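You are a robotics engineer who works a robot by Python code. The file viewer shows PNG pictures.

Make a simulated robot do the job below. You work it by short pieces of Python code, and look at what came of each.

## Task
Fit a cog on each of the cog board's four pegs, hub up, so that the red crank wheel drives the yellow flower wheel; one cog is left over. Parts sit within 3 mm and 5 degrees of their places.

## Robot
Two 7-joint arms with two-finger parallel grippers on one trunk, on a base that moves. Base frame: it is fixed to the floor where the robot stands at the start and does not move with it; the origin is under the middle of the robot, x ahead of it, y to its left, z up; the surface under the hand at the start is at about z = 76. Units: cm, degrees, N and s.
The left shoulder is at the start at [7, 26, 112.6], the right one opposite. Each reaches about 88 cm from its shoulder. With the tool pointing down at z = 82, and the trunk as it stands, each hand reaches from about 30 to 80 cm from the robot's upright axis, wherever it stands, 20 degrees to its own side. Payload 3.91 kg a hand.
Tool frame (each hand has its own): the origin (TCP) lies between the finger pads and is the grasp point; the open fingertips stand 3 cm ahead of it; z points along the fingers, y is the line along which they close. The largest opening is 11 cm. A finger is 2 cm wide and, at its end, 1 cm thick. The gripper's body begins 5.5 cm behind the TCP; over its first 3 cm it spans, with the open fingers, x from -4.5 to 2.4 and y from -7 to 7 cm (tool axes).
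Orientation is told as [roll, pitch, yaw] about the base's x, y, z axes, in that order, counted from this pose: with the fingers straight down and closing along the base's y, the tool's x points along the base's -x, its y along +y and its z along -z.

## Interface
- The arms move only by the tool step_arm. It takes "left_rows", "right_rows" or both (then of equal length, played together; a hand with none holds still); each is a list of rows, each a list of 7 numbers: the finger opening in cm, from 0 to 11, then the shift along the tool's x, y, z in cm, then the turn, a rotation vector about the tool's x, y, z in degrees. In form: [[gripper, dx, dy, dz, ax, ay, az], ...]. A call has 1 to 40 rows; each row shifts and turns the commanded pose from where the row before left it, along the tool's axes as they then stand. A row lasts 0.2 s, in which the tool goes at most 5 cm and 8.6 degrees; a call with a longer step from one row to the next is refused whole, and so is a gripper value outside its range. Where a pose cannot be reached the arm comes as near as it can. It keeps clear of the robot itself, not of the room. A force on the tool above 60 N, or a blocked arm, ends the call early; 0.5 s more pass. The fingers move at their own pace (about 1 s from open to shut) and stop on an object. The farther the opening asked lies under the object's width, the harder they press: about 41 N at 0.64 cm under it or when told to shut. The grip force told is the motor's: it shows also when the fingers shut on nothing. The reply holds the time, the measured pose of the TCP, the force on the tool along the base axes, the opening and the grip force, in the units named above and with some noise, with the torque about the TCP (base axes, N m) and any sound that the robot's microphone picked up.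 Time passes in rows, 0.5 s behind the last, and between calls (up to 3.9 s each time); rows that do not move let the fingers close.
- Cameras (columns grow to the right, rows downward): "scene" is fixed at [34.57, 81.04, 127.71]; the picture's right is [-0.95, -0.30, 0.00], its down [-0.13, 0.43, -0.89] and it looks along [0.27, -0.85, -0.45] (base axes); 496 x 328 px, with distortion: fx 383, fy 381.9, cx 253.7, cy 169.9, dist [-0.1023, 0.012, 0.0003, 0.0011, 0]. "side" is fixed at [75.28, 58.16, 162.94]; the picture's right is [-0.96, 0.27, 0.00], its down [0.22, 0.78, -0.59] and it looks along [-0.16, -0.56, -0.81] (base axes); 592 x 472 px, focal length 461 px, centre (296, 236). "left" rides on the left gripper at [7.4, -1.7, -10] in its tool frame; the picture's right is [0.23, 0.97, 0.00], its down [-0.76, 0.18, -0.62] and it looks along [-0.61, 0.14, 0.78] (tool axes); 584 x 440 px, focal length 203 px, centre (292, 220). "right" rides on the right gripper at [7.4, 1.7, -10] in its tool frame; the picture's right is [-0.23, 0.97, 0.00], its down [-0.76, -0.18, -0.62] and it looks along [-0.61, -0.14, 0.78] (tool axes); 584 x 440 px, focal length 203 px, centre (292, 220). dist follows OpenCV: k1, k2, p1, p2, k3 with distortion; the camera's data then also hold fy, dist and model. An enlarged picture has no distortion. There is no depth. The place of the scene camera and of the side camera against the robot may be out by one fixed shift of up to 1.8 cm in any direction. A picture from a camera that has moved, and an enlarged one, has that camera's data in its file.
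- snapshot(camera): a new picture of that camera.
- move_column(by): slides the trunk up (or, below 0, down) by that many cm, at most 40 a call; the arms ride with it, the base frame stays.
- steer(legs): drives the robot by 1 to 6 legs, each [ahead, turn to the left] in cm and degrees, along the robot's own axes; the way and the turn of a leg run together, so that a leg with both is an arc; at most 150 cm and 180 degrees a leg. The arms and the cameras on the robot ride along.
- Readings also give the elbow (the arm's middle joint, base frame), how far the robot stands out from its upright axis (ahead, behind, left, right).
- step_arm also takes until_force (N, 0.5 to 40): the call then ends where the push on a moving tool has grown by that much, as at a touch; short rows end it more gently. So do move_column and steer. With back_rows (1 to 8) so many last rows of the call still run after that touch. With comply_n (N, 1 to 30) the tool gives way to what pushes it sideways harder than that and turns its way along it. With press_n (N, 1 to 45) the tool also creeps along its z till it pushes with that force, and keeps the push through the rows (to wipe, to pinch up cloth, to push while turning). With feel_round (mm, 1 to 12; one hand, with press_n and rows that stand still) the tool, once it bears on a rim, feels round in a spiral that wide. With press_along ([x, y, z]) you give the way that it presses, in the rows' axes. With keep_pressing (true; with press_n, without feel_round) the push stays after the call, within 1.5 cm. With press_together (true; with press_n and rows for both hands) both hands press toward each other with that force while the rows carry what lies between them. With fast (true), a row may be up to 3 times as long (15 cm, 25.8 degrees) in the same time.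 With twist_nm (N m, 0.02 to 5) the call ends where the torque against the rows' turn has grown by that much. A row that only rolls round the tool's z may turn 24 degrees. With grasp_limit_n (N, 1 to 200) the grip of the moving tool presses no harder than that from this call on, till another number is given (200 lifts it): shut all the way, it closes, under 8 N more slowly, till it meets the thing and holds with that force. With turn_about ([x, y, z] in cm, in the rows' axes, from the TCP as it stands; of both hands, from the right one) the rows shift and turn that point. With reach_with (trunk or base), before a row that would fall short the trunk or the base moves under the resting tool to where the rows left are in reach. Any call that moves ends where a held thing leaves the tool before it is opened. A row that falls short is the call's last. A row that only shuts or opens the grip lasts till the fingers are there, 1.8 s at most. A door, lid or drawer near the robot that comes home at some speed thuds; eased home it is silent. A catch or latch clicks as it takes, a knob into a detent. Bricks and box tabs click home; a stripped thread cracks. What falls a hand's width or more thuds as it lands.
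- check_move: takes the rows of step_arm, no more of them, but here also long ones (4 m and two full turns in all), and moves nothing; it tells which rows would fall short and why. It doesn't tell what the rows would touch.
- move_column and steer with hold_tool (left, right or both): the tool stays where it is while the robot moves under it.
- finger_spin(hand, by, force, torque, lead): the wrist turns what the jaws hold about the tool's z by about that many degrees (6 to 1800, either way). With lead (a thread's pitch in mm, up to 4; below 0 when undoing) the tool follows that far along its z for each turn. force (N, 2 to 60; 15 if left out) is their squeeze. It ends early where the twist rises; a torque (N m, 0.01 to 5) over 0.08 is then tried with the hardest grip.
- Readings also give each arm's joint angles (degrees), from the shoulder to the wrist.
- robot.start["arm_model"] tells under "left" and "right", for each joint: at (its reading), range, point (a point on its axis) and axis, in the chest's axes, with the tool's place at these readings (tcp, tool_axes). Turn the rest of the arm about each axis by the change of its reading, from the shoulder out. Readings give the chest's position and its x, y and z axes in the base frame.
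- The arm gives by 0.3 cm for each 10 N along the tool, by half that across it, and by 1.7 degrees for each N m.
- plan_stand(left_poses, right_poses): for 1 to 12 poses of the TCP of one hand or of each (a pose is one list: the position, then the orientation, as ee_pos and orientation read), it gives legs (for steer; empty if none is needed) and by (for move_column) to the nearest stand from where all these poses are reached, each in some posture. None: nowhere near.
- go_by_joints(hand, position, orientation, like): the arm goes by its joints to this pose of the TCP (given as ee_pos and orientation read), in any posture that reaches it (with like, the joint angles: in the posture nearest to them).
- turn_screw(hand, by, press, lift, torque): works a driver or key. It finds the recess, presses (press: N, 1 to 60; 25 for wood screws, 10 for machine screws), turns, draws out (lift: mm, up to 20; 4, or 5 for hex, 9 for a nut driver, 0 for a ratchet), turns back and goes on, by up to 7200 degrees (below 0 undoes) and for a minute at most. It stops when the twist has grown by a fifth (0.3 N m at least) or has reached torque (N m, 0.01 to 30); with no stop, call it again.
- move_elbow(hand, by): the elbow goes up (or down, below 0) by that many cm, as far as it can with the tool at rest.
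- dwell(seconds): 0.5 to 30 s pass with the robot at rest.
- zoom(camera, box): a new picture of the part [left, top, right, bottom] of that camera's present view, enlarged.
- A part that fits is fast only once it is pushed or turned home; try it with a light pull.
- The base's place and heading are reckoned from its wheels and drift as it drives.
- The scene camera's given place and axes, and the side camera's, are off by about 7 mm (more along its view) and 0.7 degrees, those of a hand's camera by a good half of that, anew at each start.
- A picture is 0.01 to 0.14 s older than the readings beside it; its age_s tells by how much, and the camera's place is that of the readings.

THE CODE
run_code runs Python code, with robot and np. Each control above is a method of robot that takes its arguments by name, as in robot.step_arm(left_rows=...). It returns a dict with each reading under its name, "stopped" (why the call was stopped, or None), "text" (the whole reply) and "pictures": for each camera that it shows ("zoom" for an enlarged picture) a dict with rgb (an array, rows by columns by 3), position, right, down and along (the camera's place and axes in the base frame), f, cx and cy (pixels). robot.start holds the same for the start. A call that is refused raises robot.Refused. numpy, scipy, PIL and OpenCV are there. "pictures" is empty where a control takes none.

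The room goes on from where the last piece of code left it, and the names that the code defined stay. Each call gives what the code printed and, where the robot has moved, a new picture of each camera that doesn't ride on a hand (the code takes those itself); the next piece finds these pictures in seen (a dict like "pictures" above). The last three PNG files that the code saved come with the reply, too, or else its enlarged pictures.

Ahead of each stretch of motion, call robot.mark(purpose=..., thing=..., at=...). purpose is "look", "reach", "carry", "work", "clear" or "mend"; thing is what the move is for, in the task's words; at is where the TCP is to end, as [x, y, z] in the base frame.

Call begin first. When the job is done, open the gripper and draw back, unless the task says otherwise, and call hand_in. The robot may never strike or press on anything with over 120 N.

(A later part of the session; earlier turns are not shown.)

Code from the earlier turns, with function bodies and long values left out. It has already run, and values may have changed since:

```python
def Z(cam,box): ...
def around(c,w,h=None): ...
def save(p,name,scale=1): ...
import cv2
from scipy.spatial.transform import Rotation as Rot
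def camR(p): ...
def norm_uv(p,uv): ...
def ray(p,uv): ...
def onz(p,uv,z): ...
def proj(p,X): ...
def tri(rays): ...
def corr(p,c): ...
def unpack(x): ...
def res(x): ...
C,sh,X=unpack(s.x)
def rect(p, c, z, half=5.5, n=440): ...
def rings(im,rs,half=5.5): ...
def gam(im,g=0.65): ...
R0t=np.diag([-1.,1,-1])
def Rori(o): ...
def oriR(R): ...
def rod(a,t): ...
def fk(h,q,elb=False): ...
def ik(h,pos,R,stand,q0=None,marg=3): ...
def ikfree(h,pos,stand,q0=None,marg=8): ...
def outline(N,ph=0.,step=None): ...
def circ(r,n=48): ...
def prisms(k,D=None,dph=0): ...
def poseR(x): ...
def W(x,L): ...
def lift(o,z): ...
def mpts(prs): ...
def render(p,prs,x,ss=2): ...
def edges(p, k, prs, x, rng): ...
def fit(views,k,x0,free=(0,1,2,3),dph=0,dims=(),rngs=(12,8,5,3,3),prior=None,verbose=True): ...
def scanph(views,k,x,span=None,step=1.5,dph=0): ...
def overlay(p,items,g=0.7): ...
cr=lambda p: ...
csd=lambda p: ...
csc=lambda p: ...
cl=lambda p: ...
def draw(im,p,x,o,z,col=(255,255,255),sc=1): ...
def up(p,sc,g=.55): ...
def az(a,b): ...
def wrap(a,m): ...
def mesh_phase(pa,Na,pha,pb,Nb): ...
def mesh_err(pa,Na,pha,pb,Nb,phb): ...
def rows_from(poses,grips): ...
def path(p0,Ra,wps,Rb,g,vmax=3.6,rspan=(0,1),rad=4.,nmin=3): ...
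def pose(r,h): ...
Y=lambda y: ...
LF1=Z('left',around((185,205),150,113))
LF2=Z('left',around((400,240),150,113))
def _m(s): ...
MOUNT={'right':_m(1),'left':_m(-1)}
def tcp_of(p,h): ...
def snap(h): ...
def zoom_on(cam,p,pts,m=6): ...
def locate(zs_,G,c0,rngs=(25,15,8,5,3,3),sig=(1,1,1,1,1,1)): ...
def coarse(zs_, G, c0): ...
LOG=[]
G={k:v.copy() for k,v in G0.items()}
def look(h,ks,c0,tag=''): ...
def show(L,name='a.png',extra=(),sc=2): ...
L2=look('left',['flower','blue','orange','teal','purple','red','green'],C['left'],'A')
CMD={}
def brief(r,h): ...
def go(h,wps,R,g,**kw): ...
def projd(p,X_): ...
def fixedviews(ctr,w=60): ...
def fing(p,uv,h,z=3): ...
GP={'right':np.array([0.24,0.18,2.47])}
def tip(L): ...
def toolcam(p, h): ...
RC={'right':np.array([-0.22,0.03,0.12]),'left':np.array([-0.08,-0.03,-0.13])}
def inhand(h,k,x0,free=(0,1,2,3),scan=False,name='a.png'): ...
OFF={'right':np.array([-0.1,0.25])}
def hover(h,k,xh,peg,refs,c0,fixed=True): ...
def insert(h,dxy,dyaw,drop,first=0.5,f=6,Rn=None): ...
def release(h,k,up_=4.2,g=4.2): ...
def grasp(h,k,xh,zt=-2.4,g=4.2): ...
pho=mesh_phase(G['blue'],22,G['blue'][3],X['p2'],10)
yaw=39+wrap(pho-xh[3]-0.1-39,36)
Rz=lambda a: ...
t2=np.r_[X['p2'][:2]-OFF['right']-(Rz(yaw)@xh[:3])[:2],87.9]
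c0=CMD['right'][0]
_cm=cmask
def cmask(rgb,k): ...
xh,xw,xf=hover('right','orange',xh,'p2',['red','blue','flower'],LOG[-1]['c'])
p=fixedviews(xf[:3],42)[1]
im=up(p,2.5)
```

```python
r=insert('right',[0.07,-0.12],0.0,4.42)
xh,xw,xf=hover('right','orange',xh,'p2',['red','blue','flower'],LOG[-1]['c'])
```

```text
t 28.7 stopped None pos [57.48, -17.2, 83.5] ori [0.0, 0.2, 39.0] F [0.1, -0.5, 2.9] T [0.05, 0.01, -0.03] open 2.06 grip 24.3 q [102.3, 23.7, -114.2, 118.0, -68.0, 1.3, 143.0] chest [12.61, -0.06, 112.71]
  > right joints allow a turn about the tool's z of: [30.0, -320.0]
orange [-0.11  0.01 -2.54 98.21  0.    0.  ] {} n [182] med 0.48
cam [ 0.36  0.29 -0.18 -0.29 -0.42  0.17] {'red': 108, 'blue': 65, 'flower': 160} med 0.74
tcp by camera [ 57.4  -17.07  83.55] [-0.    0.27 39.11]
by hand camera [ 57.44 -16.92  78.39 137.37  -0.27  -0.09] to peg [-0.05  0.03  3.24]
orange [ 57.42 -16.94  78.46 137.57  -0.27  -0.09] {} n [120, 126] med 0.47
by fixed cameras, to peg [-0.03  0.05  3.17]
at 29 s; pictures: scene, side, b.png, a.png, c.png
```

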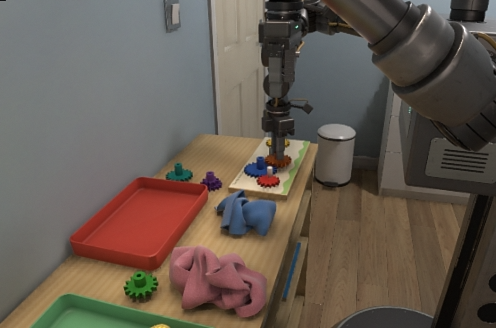

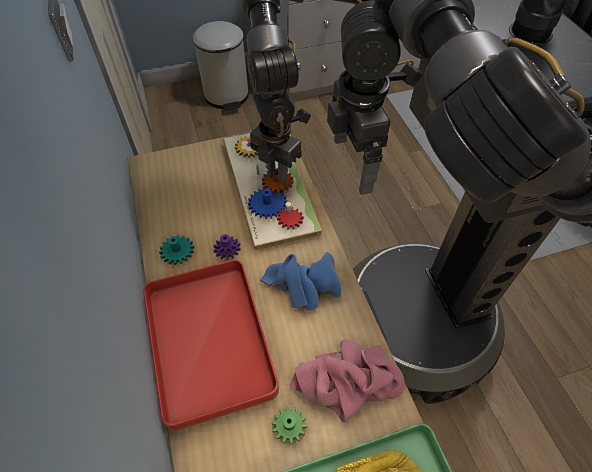

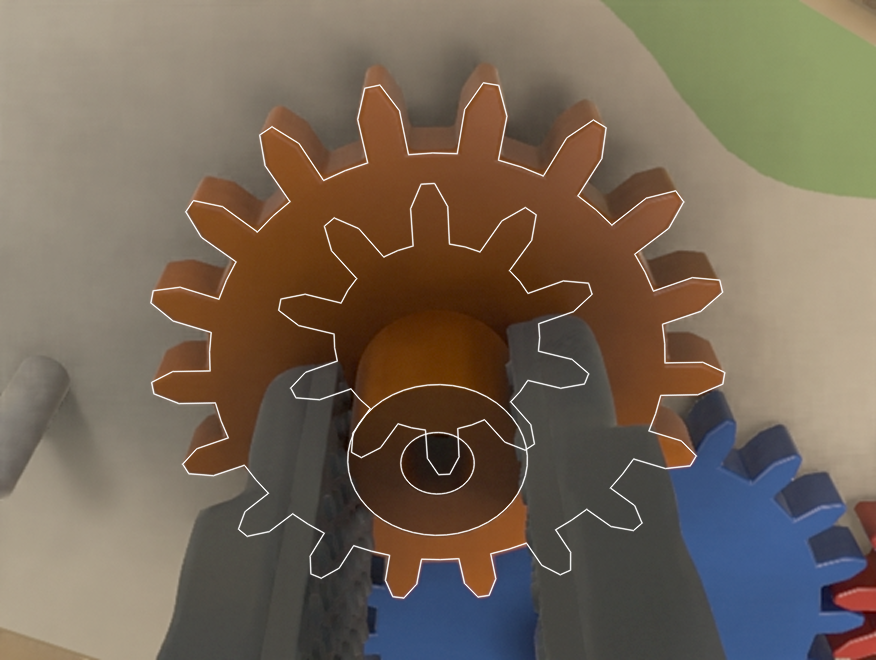

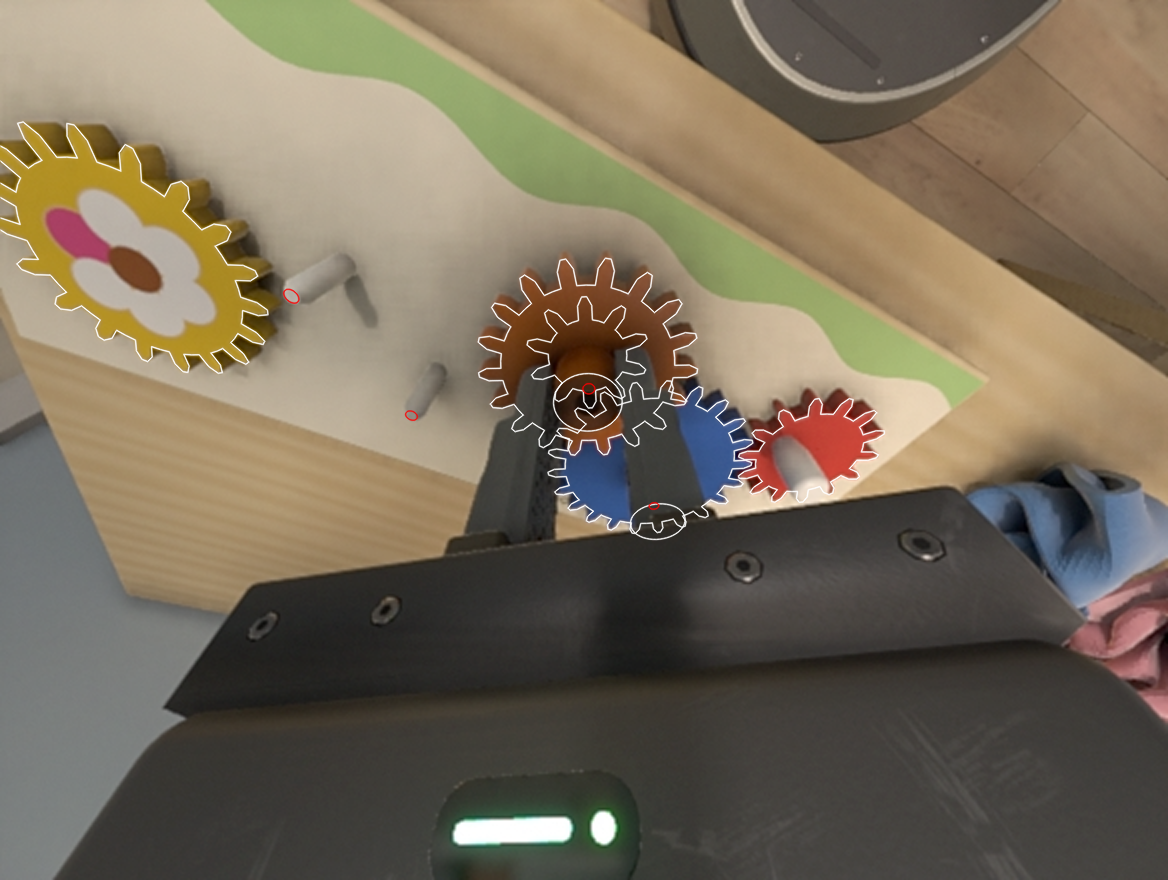

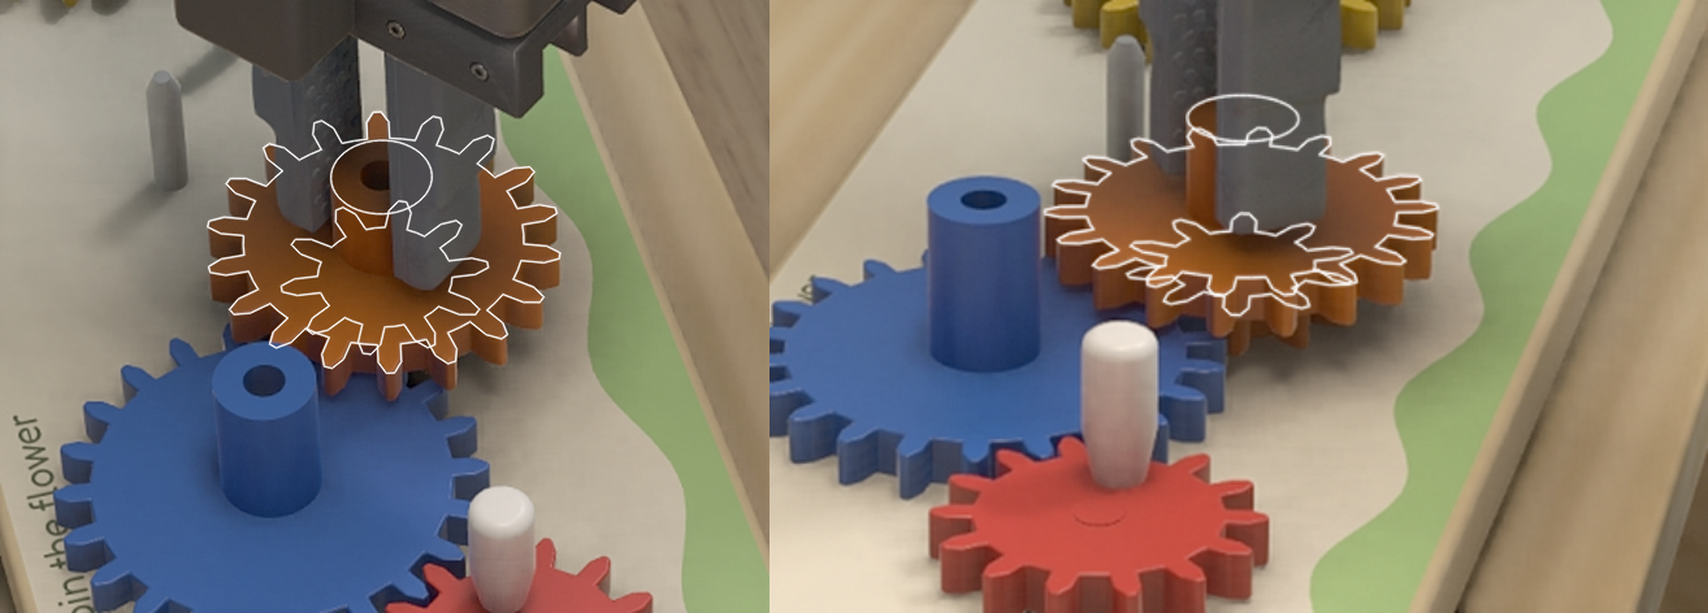

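```python
G['orange']=np.r_[xf[:4],0,0]
release('right','orange',3.8)
tp_=np.r_[G['purple'][:2]-[0.1,0.3],84.8]
robot.mark(purpose='reach',thing='purple cog',at=[float(tp_[0]),float(tp_[1]),81.6])
r=go('right',[[tp_[0],tp_[1],87.8],tp_],Y(50),4.2,rad=4)
for k in ['blue','red','orange','purple','flower']:
    x=fit(fixedviews(G[k][:3]+[0,0,1.5]),k,G[k]); print('   moved',(x-G[k]).round(2))
    if k in('blue','orange'): G[k]=x
xh=inhand('right','purple',[0,0,-5.6,2.98-50.2,0,0])
```

```text
t 30.4 stopped None pos [57.57, -17.22, 87.23] ori [0.0, 0.2, 39.0] F [-0.2, -0.5, 0.1] T [0.0, 0.0, -0.03] open 4.16 grip 0.1 q [106.4, 24.5, -111.6, 119.6, -70.2, 6.0, 144.2] chest [12.65, -0.07, 112.7]
  > right joints allow a turn about the tool's z of: [30.0, -320.0]
t 32.7 stopped None pos [73.21, -3.43, 84.73] ori [0.2, 0.3, 50.0] F [0.4, 0.1, -0.2] T [-0.01, 0.0, -0.01] open 4.16 grip 0.1 q [100.7, -5.2, -120.1, 62.3, -66.8, 23.9, 109.5] chest [12.65, -0.06, 112.71]
  > right joints allow a turn about the tool's z of: [70.0, -300.0]
blue [ 61.26 -11.83  78.47  22.06   0.     0.  ] {} n [112, 120] med 0.5
   moved [-0.    0.    0.   -0.01  0.    0.  ]
red [57.33 -5.8  78.51 13.24  0.    0.  ] {} n [142, 110] med 0.26
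   moved [-0.01  0.02  0.02 -0.01  0.    0.  ]
orange [ 57.42 -16.93  78.47 137.51   0.     0.  ] {} n [156, 157] med 0.26
   moved [ 0.    0.01  0.01 -0.06  0.    0.  ]
purple [72.97 -3.1  76.41  3.06  0.    0.  ] {} n [121, 98] med 0.49
   moved [-0.01  0.   -0.02  0.08  0.    0.  ]
flower [ 61.17 -31.82  78.49  14.71   0.     0.  ] {} n [121, 147] med 0.51
   moved [-0.01 -0.02 -0.02  0.03  0.    0.  ]
purple [  0.05   0.12  -5.72 -47.08   0.     0.  ] {} n [122] med 0.3
at 33 s; pictures: scene, side, a.png
```

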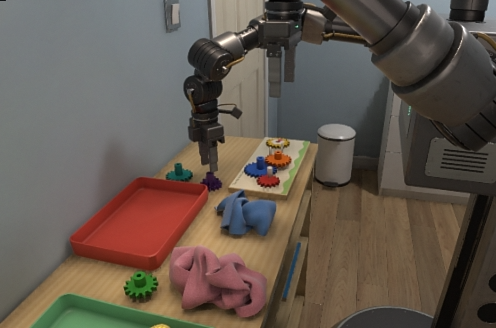

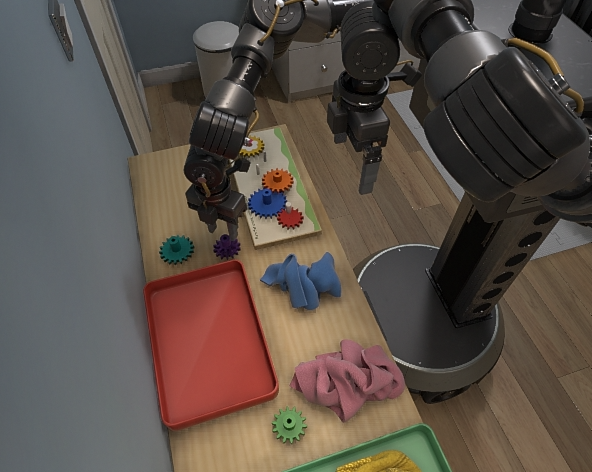

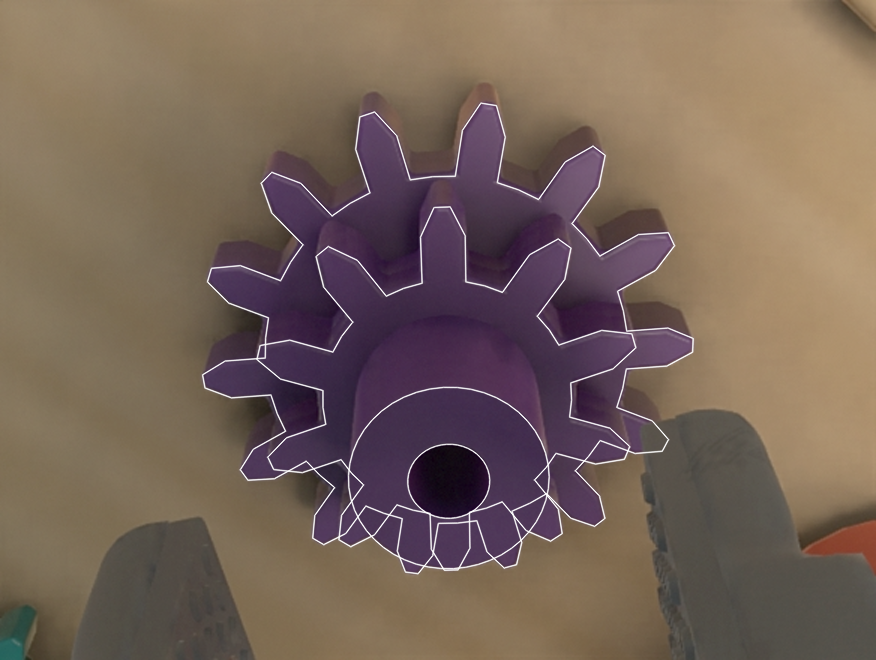

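```python
xh=grasp('right','purple',xh)
php=mesh_phase(G['flower'],18,G['flower'][3],X['p4'],14)
g_=mesh_phase(G['orange'],18,G['orange'][3],X['p3'],14)
for j in(-1,0,1):
    yw=21+wrap(php-xh[3]-0.1-21,360/14)+j*360/14
    print(yw,mesh_err(X['p4'],10,yw+xh[3]+0.1,X['p3'],14,g_))
```

```text
t 35.3 stopped None pos [73.08, -3.26, 81.48] ori [0.2, 0.2, 50.0] F [-0.2, -0.2, 0.6] T [-0.01, -0.03, 0.03] open 2.09 grip 24.5 q [97.1, -5.7, -120.8, 60.6, -65.3, 21.6, 109.1] chest [12.65, -0.06, 112.71]
  > left_mean force: [-0.08, 0.28, -0.25]
  > right_mean force: [0.0, 0.04, 0.24]
  > right joints allow a turn about the tool's z of: [70.0, -300.0]
purple [  0.05  -0.01  -2.46 -46.94   0.     0.  ] {} n [81] med 0.27
-3.9521678660614192 0.30160598569677494
21.762117848224296 -0.05743317471348584
47.476403562510015 -0.4164723351237489
at 35 s; pictures: scene, side, a.png
```

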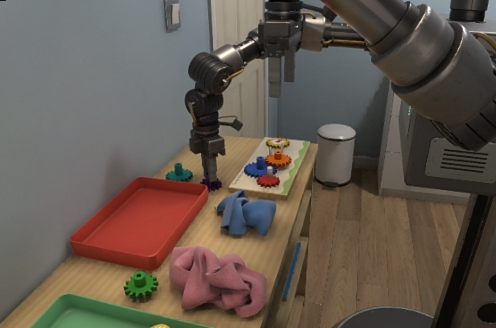

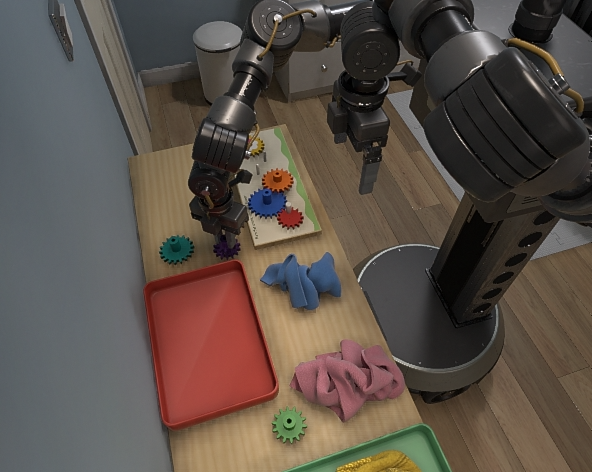

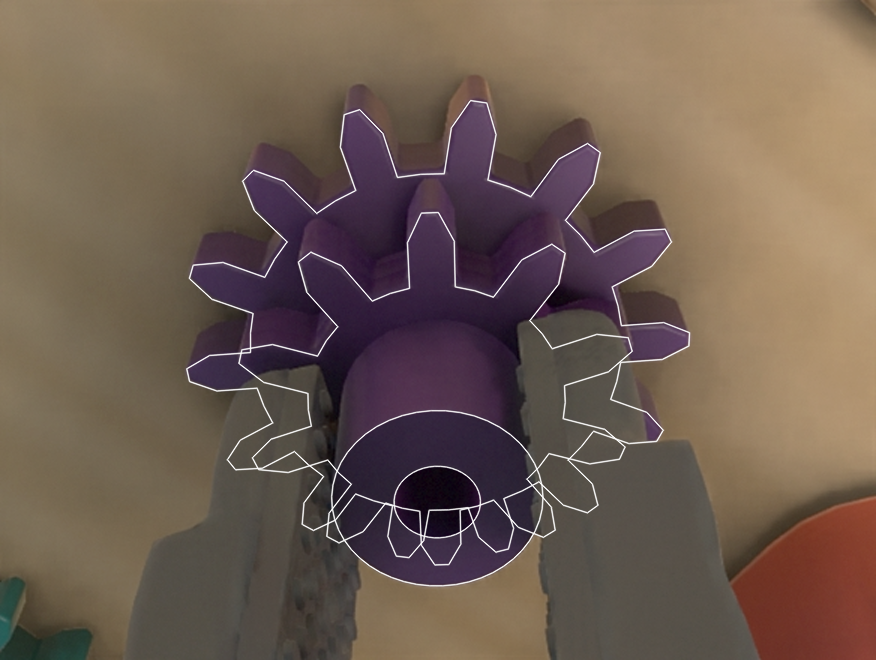

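```python
yaw=22.4; php_t=yaw+xh[3]+0.1
t4=np.r_[X['p4'][:2]-[0.2,0.27]-(Rz(yaw)@xh[:3])[:2],87.8]
robot.mark(purpose='carry',thing='purple cog',at=[float(t4[0]),float(t4[1]),83.5])
c0=CMD['right'][0]
r=go('right',[[c0[0],c0[1],89.9],[t4[0],t4[1],89.9],t4],Y(yaw),0,rad=4,rspan=(0.08,0.95))
xh,xw,xf=hover('right','purple',xh,'p4',['red','blue','orange','flower'],LOG[-1]['c'])
print('phase error',php_t-xw[3],php_t-xf[3])
```

```text
t 38.7 stopped None pos [58.27, -26.32, 87.85] ori [-0.1, 0.2, 22.2] F [0.4, 0.4, 0.2] T [0.0, 0.01, 0.0] open 2.09 grip 24.4 q [109.9, 37.5, -116.4, 120.5, -70.2, 6.7, 148.3] chest [12.67, -0.05, 112.6]
  > right joints allow a turn about the tool's z of: [20.0, -320.0]
purple [  0.04  -0.01  -2.46 -47.     0.     0.  ] {} n [86] med 0.29
cam [ 0.32  0.27 -0.11 -0.4  -0.24  0.19] {'red': 94, 'blue': 127, 'orange': 215, 'flower': 168} med 0.51
tcp by camera [ 58.29 -26.17  87.75] [-0.01  0.19 22.1 ]
by hand camera [ 58.39 -25.9   82.73 -24.83  -0.26  -0.02] to peg [ 0.04 -0.13 -1.09]
purple [ 58.4  -25.94  82.75 -24.74  -0.26  -0.02] {} n [116, 117] med 0.29
by fixed cameras, to peg [ 0.03 -0.09 -1.1 ]
phase error 0.3888856985118494 0.30322199516017534
at 39 s; pictures: scene, side, b.png, a.png, c.png
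```

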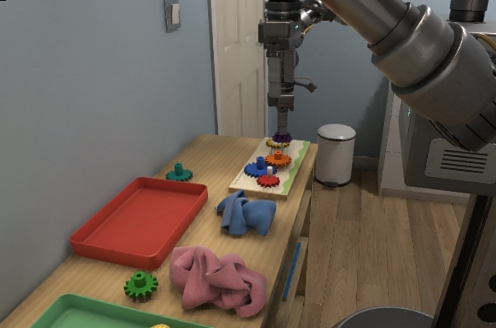

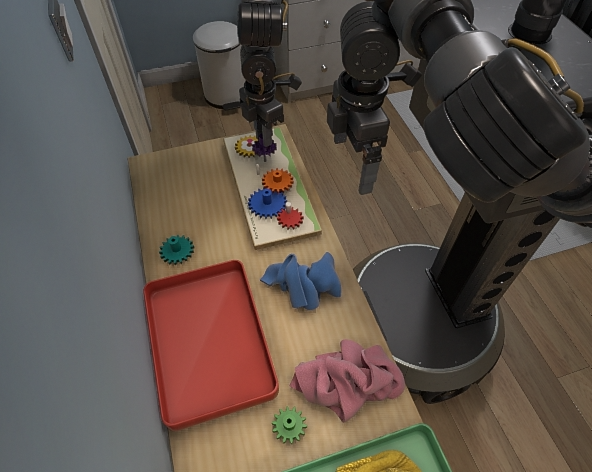

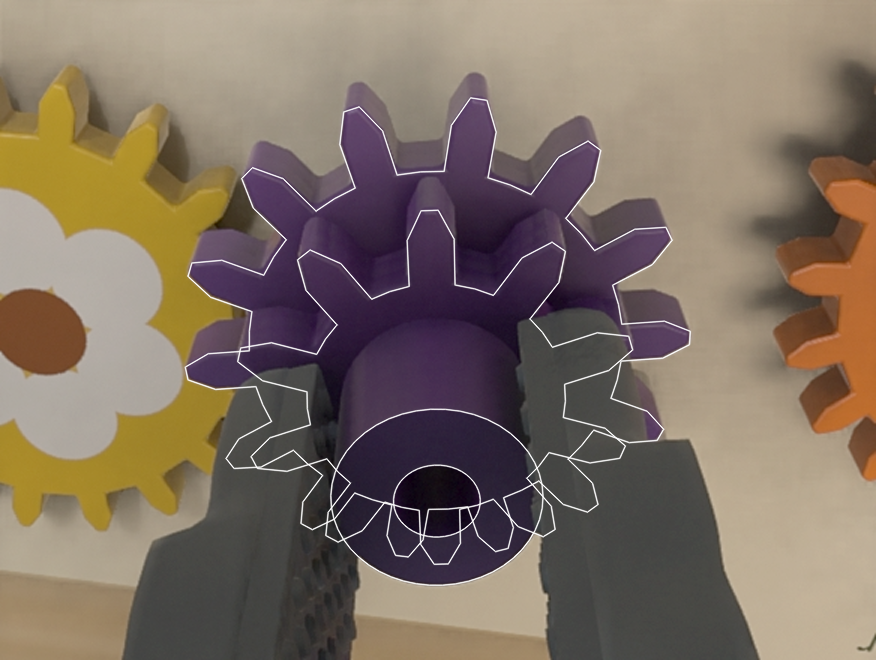

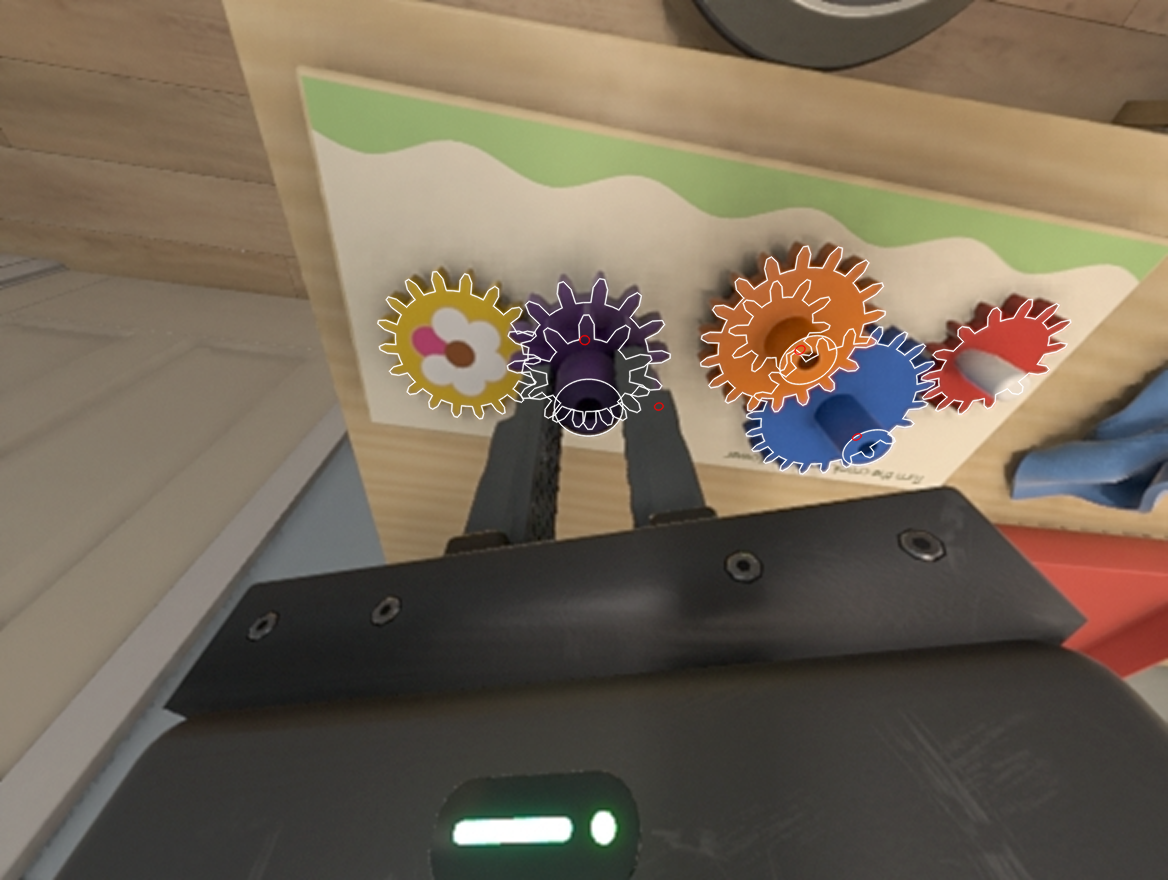

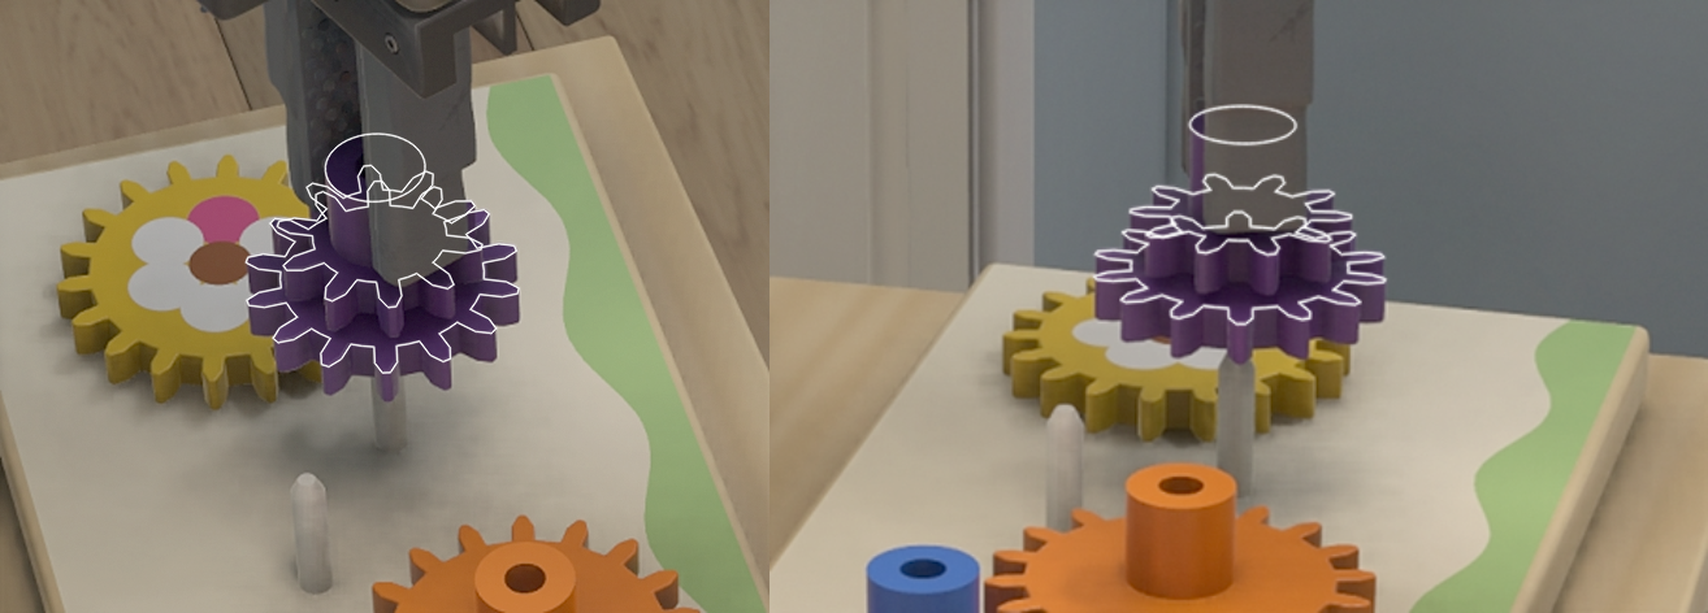

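```python
r=insert('right',[0.02,-0.09],0.2,4.43)
xh,xw,xf=hover('right','purple',xh,'p4',['red','blue','orange','flower'],LOG[-1]['c'])
save(np.hstack([gam(LF1['rgb']),gam(LF2['rgb'])]),'a.png',1.5)
```

```text
t 42.4 stopped None pos [58.48, -26.36, 83.64] ori [0.1, 0.2, 22.7] F [0.8, -0.6, 2.3] T [0.04, 0.04, 0.02] open 2.09 grip 24.6 q [104.6, 37.0, -118.7, 118.4, -67.2, 1.3, 145.9] chest [12.7, -0.09, 112.66]
  > right joints allow a turn about the tool's z of: [20.0, -320.0]
purple [  0.04  -0.    -2.46 -46.98   0.     0.  ] {} n [84] med 0.25
cam [ 0.4   0.2  -0.03 -0.44 -0.12  0.14] {'red': 83, 'blue': 44, 'orange': 195, 'flower': 151} med 0.66
tcp by camera [ 58.28 -26.23  83.37] [ 0.15  0.25 22.72]
by hand camera [ 58.44 -26.03  78.42 -24.25  -0.18   0.23] to peg [-0.   -0.    3.23]
purple [ 58.4  -26.04  78.47 -24.32  -0.18   0.23] {} n [113, 73] med 0.27
by fixed cameras, to peg [0.03 0.   3.17]
at 42 s; pictures: scene, side, b.png, c.png, a.png
```

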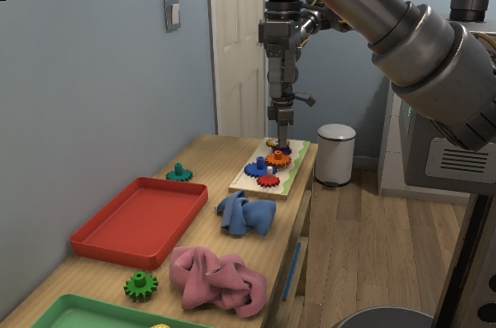

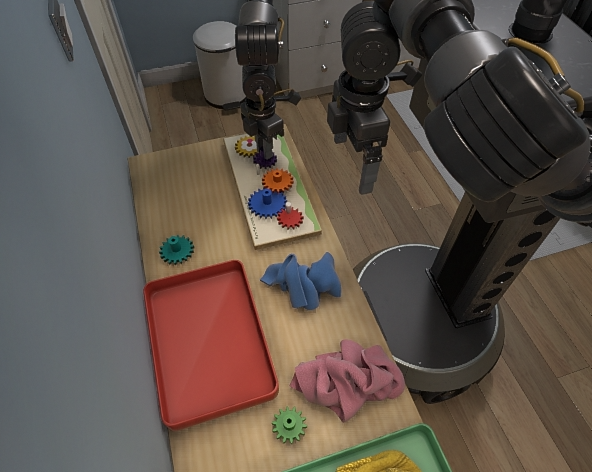

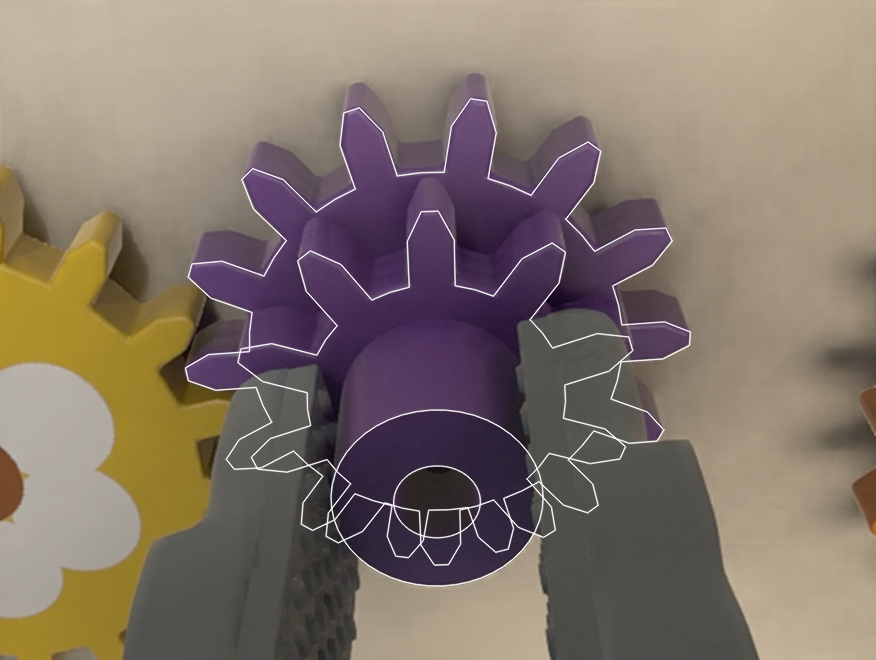

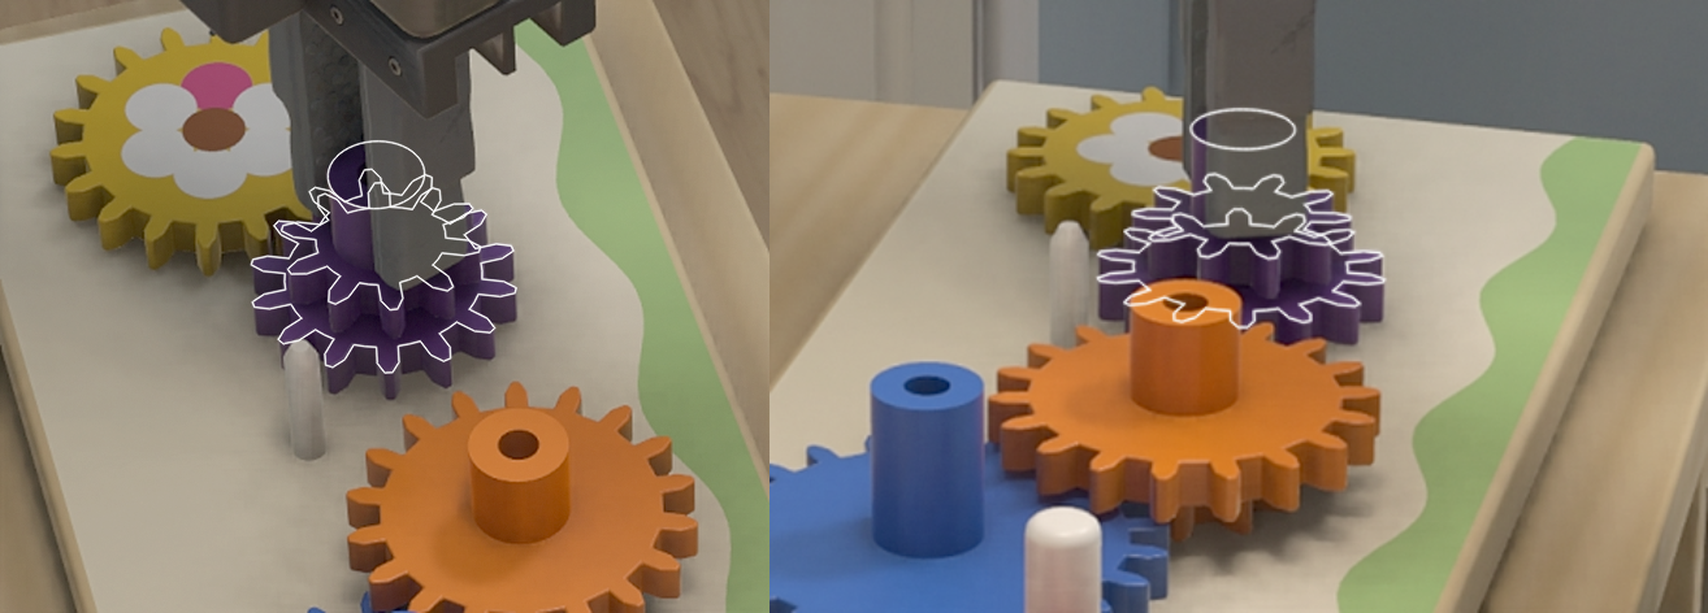

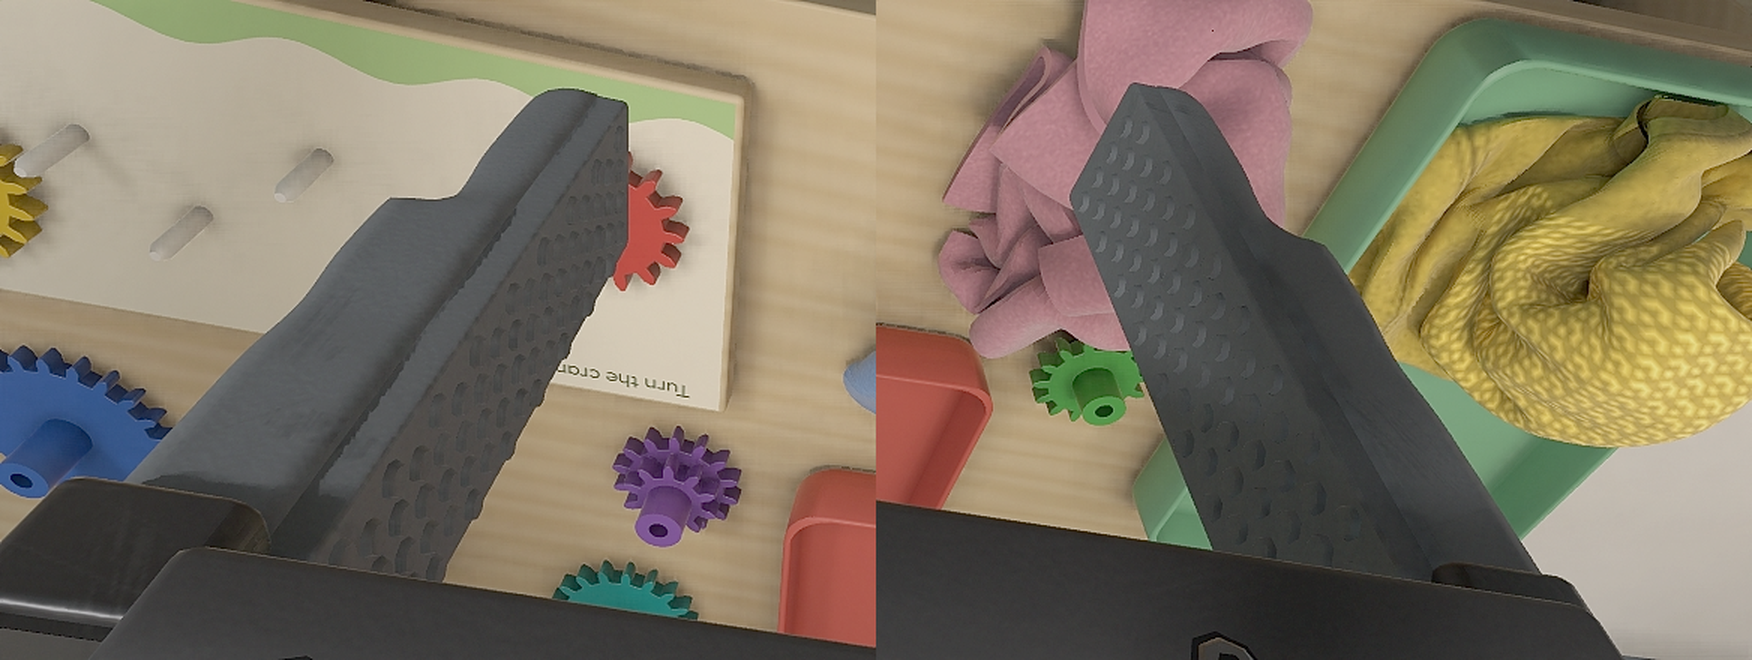

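```python
G['purple']=np.r_[xf[:4],0,0]
p0,Ra=CMD['right']; e=np.array([56,-32,99.])
robot.mark(purpose='clear',thing='purple cog',at=list(map(float,e)))
rows=[[4.2,0,0,0,0,0,0]]+path(p0,Ra,[p0+[0,0,8],e],Ra,4.2,rad=4)
r=robot.step_arm(right_rows=rows); CMD['right']=(e,Ra); brief(r,'right')
cs_=np.array([fing(p,uv,'left') for p,uv in [(LF1,(627/1.5,102/1.5)),(LF1,(627/1.5,250/1.5)),(LF2,(255/1.5,83/1.5)),(LF2,(194/1.5,203/1.5))]]); print(cs_.round(2))
sc_=11.15/(cs_[2:,1].mean()-cs_[:2,1].mean()); tm=MOUNT['left'][0]; GP['left']=tm+(cs_.mean(0)-tm)*sc_; print(GP['left'])
for k in ['blue','red','orange','purple','flower','green']:
    x=fit(fixedviews(G[k][:3]+[0,0,1.5]),k,G[k]); print('   moved',(x-G[k]).round(2))
    if k in('blue','orange','purple'): G[k]=x
LL=look('left',['flower','blue','orange','teal','purple','red'],L2['c']); print(tip(LL)[0])
CMD['left']=tcp_of(LL['p'],'left')
offl=tip(LL)[0]-CMD['left'][0]; print(offl)
tgl=np.r_[G['green'][:2]-offl[:2],85.3]
rows=path(*CMD['left'],[[tgl[0],tgl[1],94],tgl],Y(68),4.2,rad=6,rspan=(0,.75))
print(len(rows),robot.check_move(left_rows=rows)['text'])
save(Z('side',[255,330,415,458]),'a.png',1.5)
```

```text
t 45.1 stopped None pos [56.14, -31.99, 99.06] ori [0.1, 0.1, 22.7] F [0.2, 0.0, 0.5] T [0.04, -0.01, 0.03] open 4.14 grip 0.0 q [132.1, 45.0, -123.5, 124.3, -72.4, 22.7, 141.5] chest [12.7, -0.08, 112.65]
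  > right joints allow a turn about the tool's z of: [30.0, -310.0]
[[ 0.71 -5.32  3.  ]
 [-1.3  -5.31  3.  ]
 [ 0.72  5.79  3.  ]
 [-1.28  5.86  3.  ]]
[-0.29740574  0.25790477  3.01531171]
blue [ 61.26 -11.83  78.46  22.07   0.     0.  ] {} n [110, 119] med 0.49
   moved [-0.   -0.   -0.    0.01  0.    0.  ]
red [57.33 -5.8  78.51 13.25  0.    0.  ] {} n [144, 105] med 0.27
   moved [-0.01  0.02  0.02  0.01  0.    0.  ]
orange [ 57.43 -16.93  78.47 137.48   0.     0.  ] {} n [155, 157] med 0.49
   moved [ 0.    0.    0.01 -0.03  0.    0.  ]
purple [ 58.41 -26.02  78.49 -24.16   0.     0.  ] {} n [152, 124] med 0.26
   moved [0.01 0.01 0.02 0.16 0.   0.  ]
flower [ 61.15 -31.81  78.5   14.85   0.     0.  ] {} n [138, 107] med 0.27
   moved [-0.02 -0.01 -0.    0.17  0.    0.  ]
green [69.62 37.84 76.41  4.68  0.    0.  ] {} n [132, 143] med 0.68
   moved [-0.    0.   -0.    0.06  0.    0.  ]
cam [-0.21 -0.16  0.51  0.16  0.07 -0.07] {'flower': 150, 'blue': 125, 'orange': 195, 'teal': 187, 'purple': 154, 'red': 153} med 0.5
tcp by camera [ 50.51   8.56 110.99] [-0.03 -0.02  0.03]
[ 50.58504205   8.67725816 108.48038819]
[ 0.0727632   0.11947955 -2.51092112]
20 every row is in reach
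at 45 s; pictures: scene, side, a.png
```

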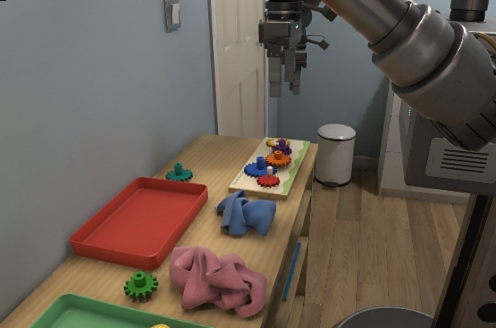

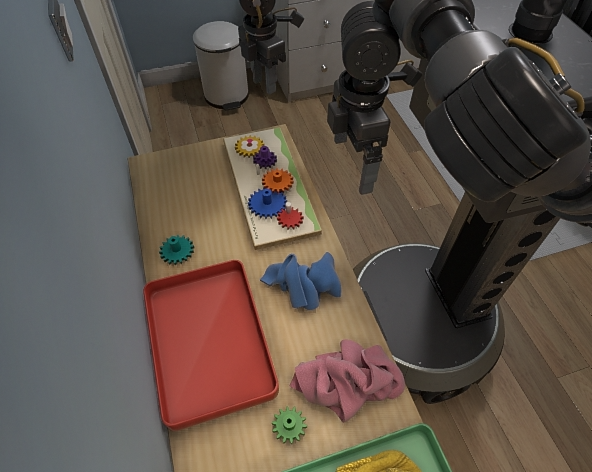

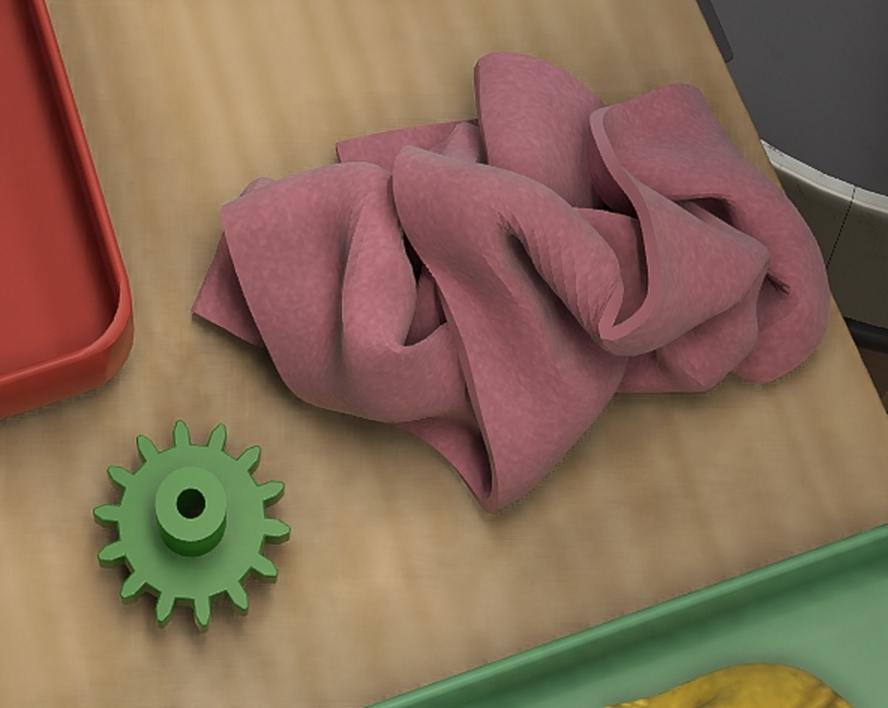

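```python
robot.mark(purpose='reach',thing='green cog',at=[float(tgl[0]),float(tgl[1]),81.5])
r=go('left',[[tgl[0],tgl[1],94],tgl],Y(68),4.2,rad=6,rspan=(0,.75))
RC['left']=np.array([0,0,-0.11])
xh=inhand('left','green',[0,0,-6.25,4.65-67.9,0,0])
save(snap('left'),'b.png',1.5)
```

```text
t 49.4 stopped None pos [69.36, 37.71, 85.32] ori [-0.2, 0.1, 68.2] F [0.4, 0.7, 0.7] T [0.0, 0.03, -0.01] open 4.12 grip 0.1 q [109.0, 38.9, -129.1, 87.9, -63.5, 15.7, -154.2] chest [12.73, -0.09, 112.64]
  > left joints allow a turn about the tool's z of: [20.0, -330.0]
green [  0.09  -0.09  -6.32 -63.46   0.     0.  ] {} n [123] med 0.44
at 49 s; pictures: scene, side, a.png, b.png
```

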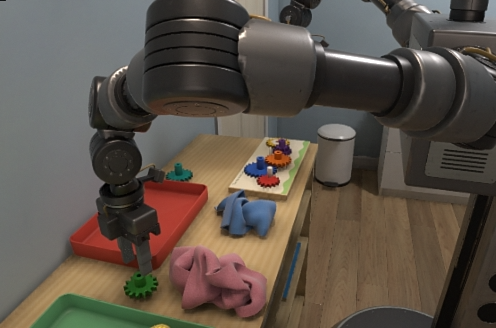

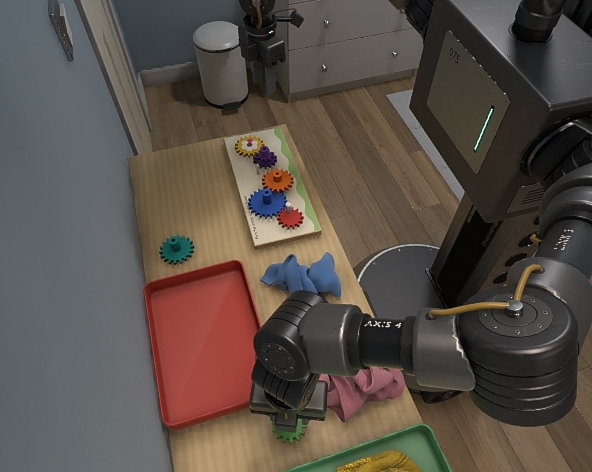

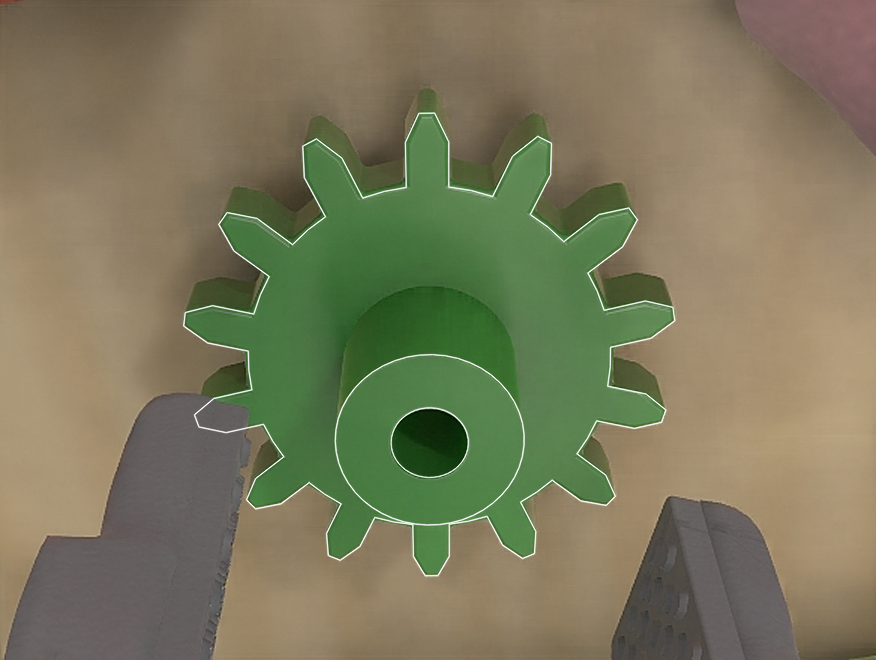

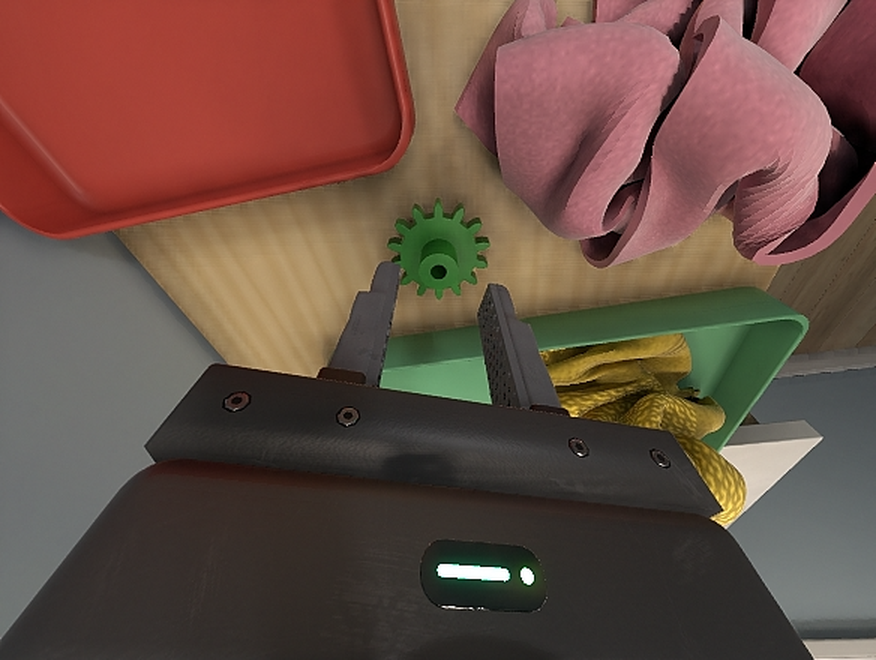

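```python
xh=grasp('left','green',xh)
ga=mesh_phase(G['orange'],18,G['orange'][3],X['p3'],14); gb=mesh_phase(G['purple'],10,G['purple'][3],X['p3'],14)
phg=ga+wrap(gb-ga,360/14)/2; print('misfit deg',wrap(gb-ga,360/14))
yaw=60+wrap(phg-xh[3]-60,360/14); print(yaw)
B=np.array([12.7,-0.08,0]); TURN=-21
pre=B+Rz(-TURN)@(np.r_[X['p3'][:2]-offl[:2],90.3]-B); print(pre)
c0=CMD['left'][0]
rows=path(*CMD['left'],[[c0[0],c0[1],94],pre],Y(yaw-TURN),0,rad=5,rspan=(0.1,1))
print(len(rows),robot.check_move(left_rows=rows+[[0,0,0,8,0,0,0]])['text'])
```

```text
t 52.1 stopped None pos [69.6, 37.64, 81.44] ori [0.1, 0.2, 68.1] F [0.4, 0.2, -0.1] T [0.03, 0.02, -0.04] open 2.06 grip 24.4 q [104.3, 38.3, -129.3, 85.9, -60.3, 13.4, -154.6] chest [12.73, -0.09, 112.64]
  > left_mean force: [0.11, -0.13, 0.06]
  > right_mean force: [-0.02, -0.23, 0.0]
  > left joints allow a turn about the tool's z of: [20.0, -330.0]
green [  0.12  -0.01  -2.38 -63.52   0.     0.  ] {} n [98] med 0.5
misfit deg 0.1934439638695018
59.77084145838752
[65.79860773 -3.34503053 90.3       ]
22 every row is in reach
at 52 s; pictures: scene, side, a.png
```

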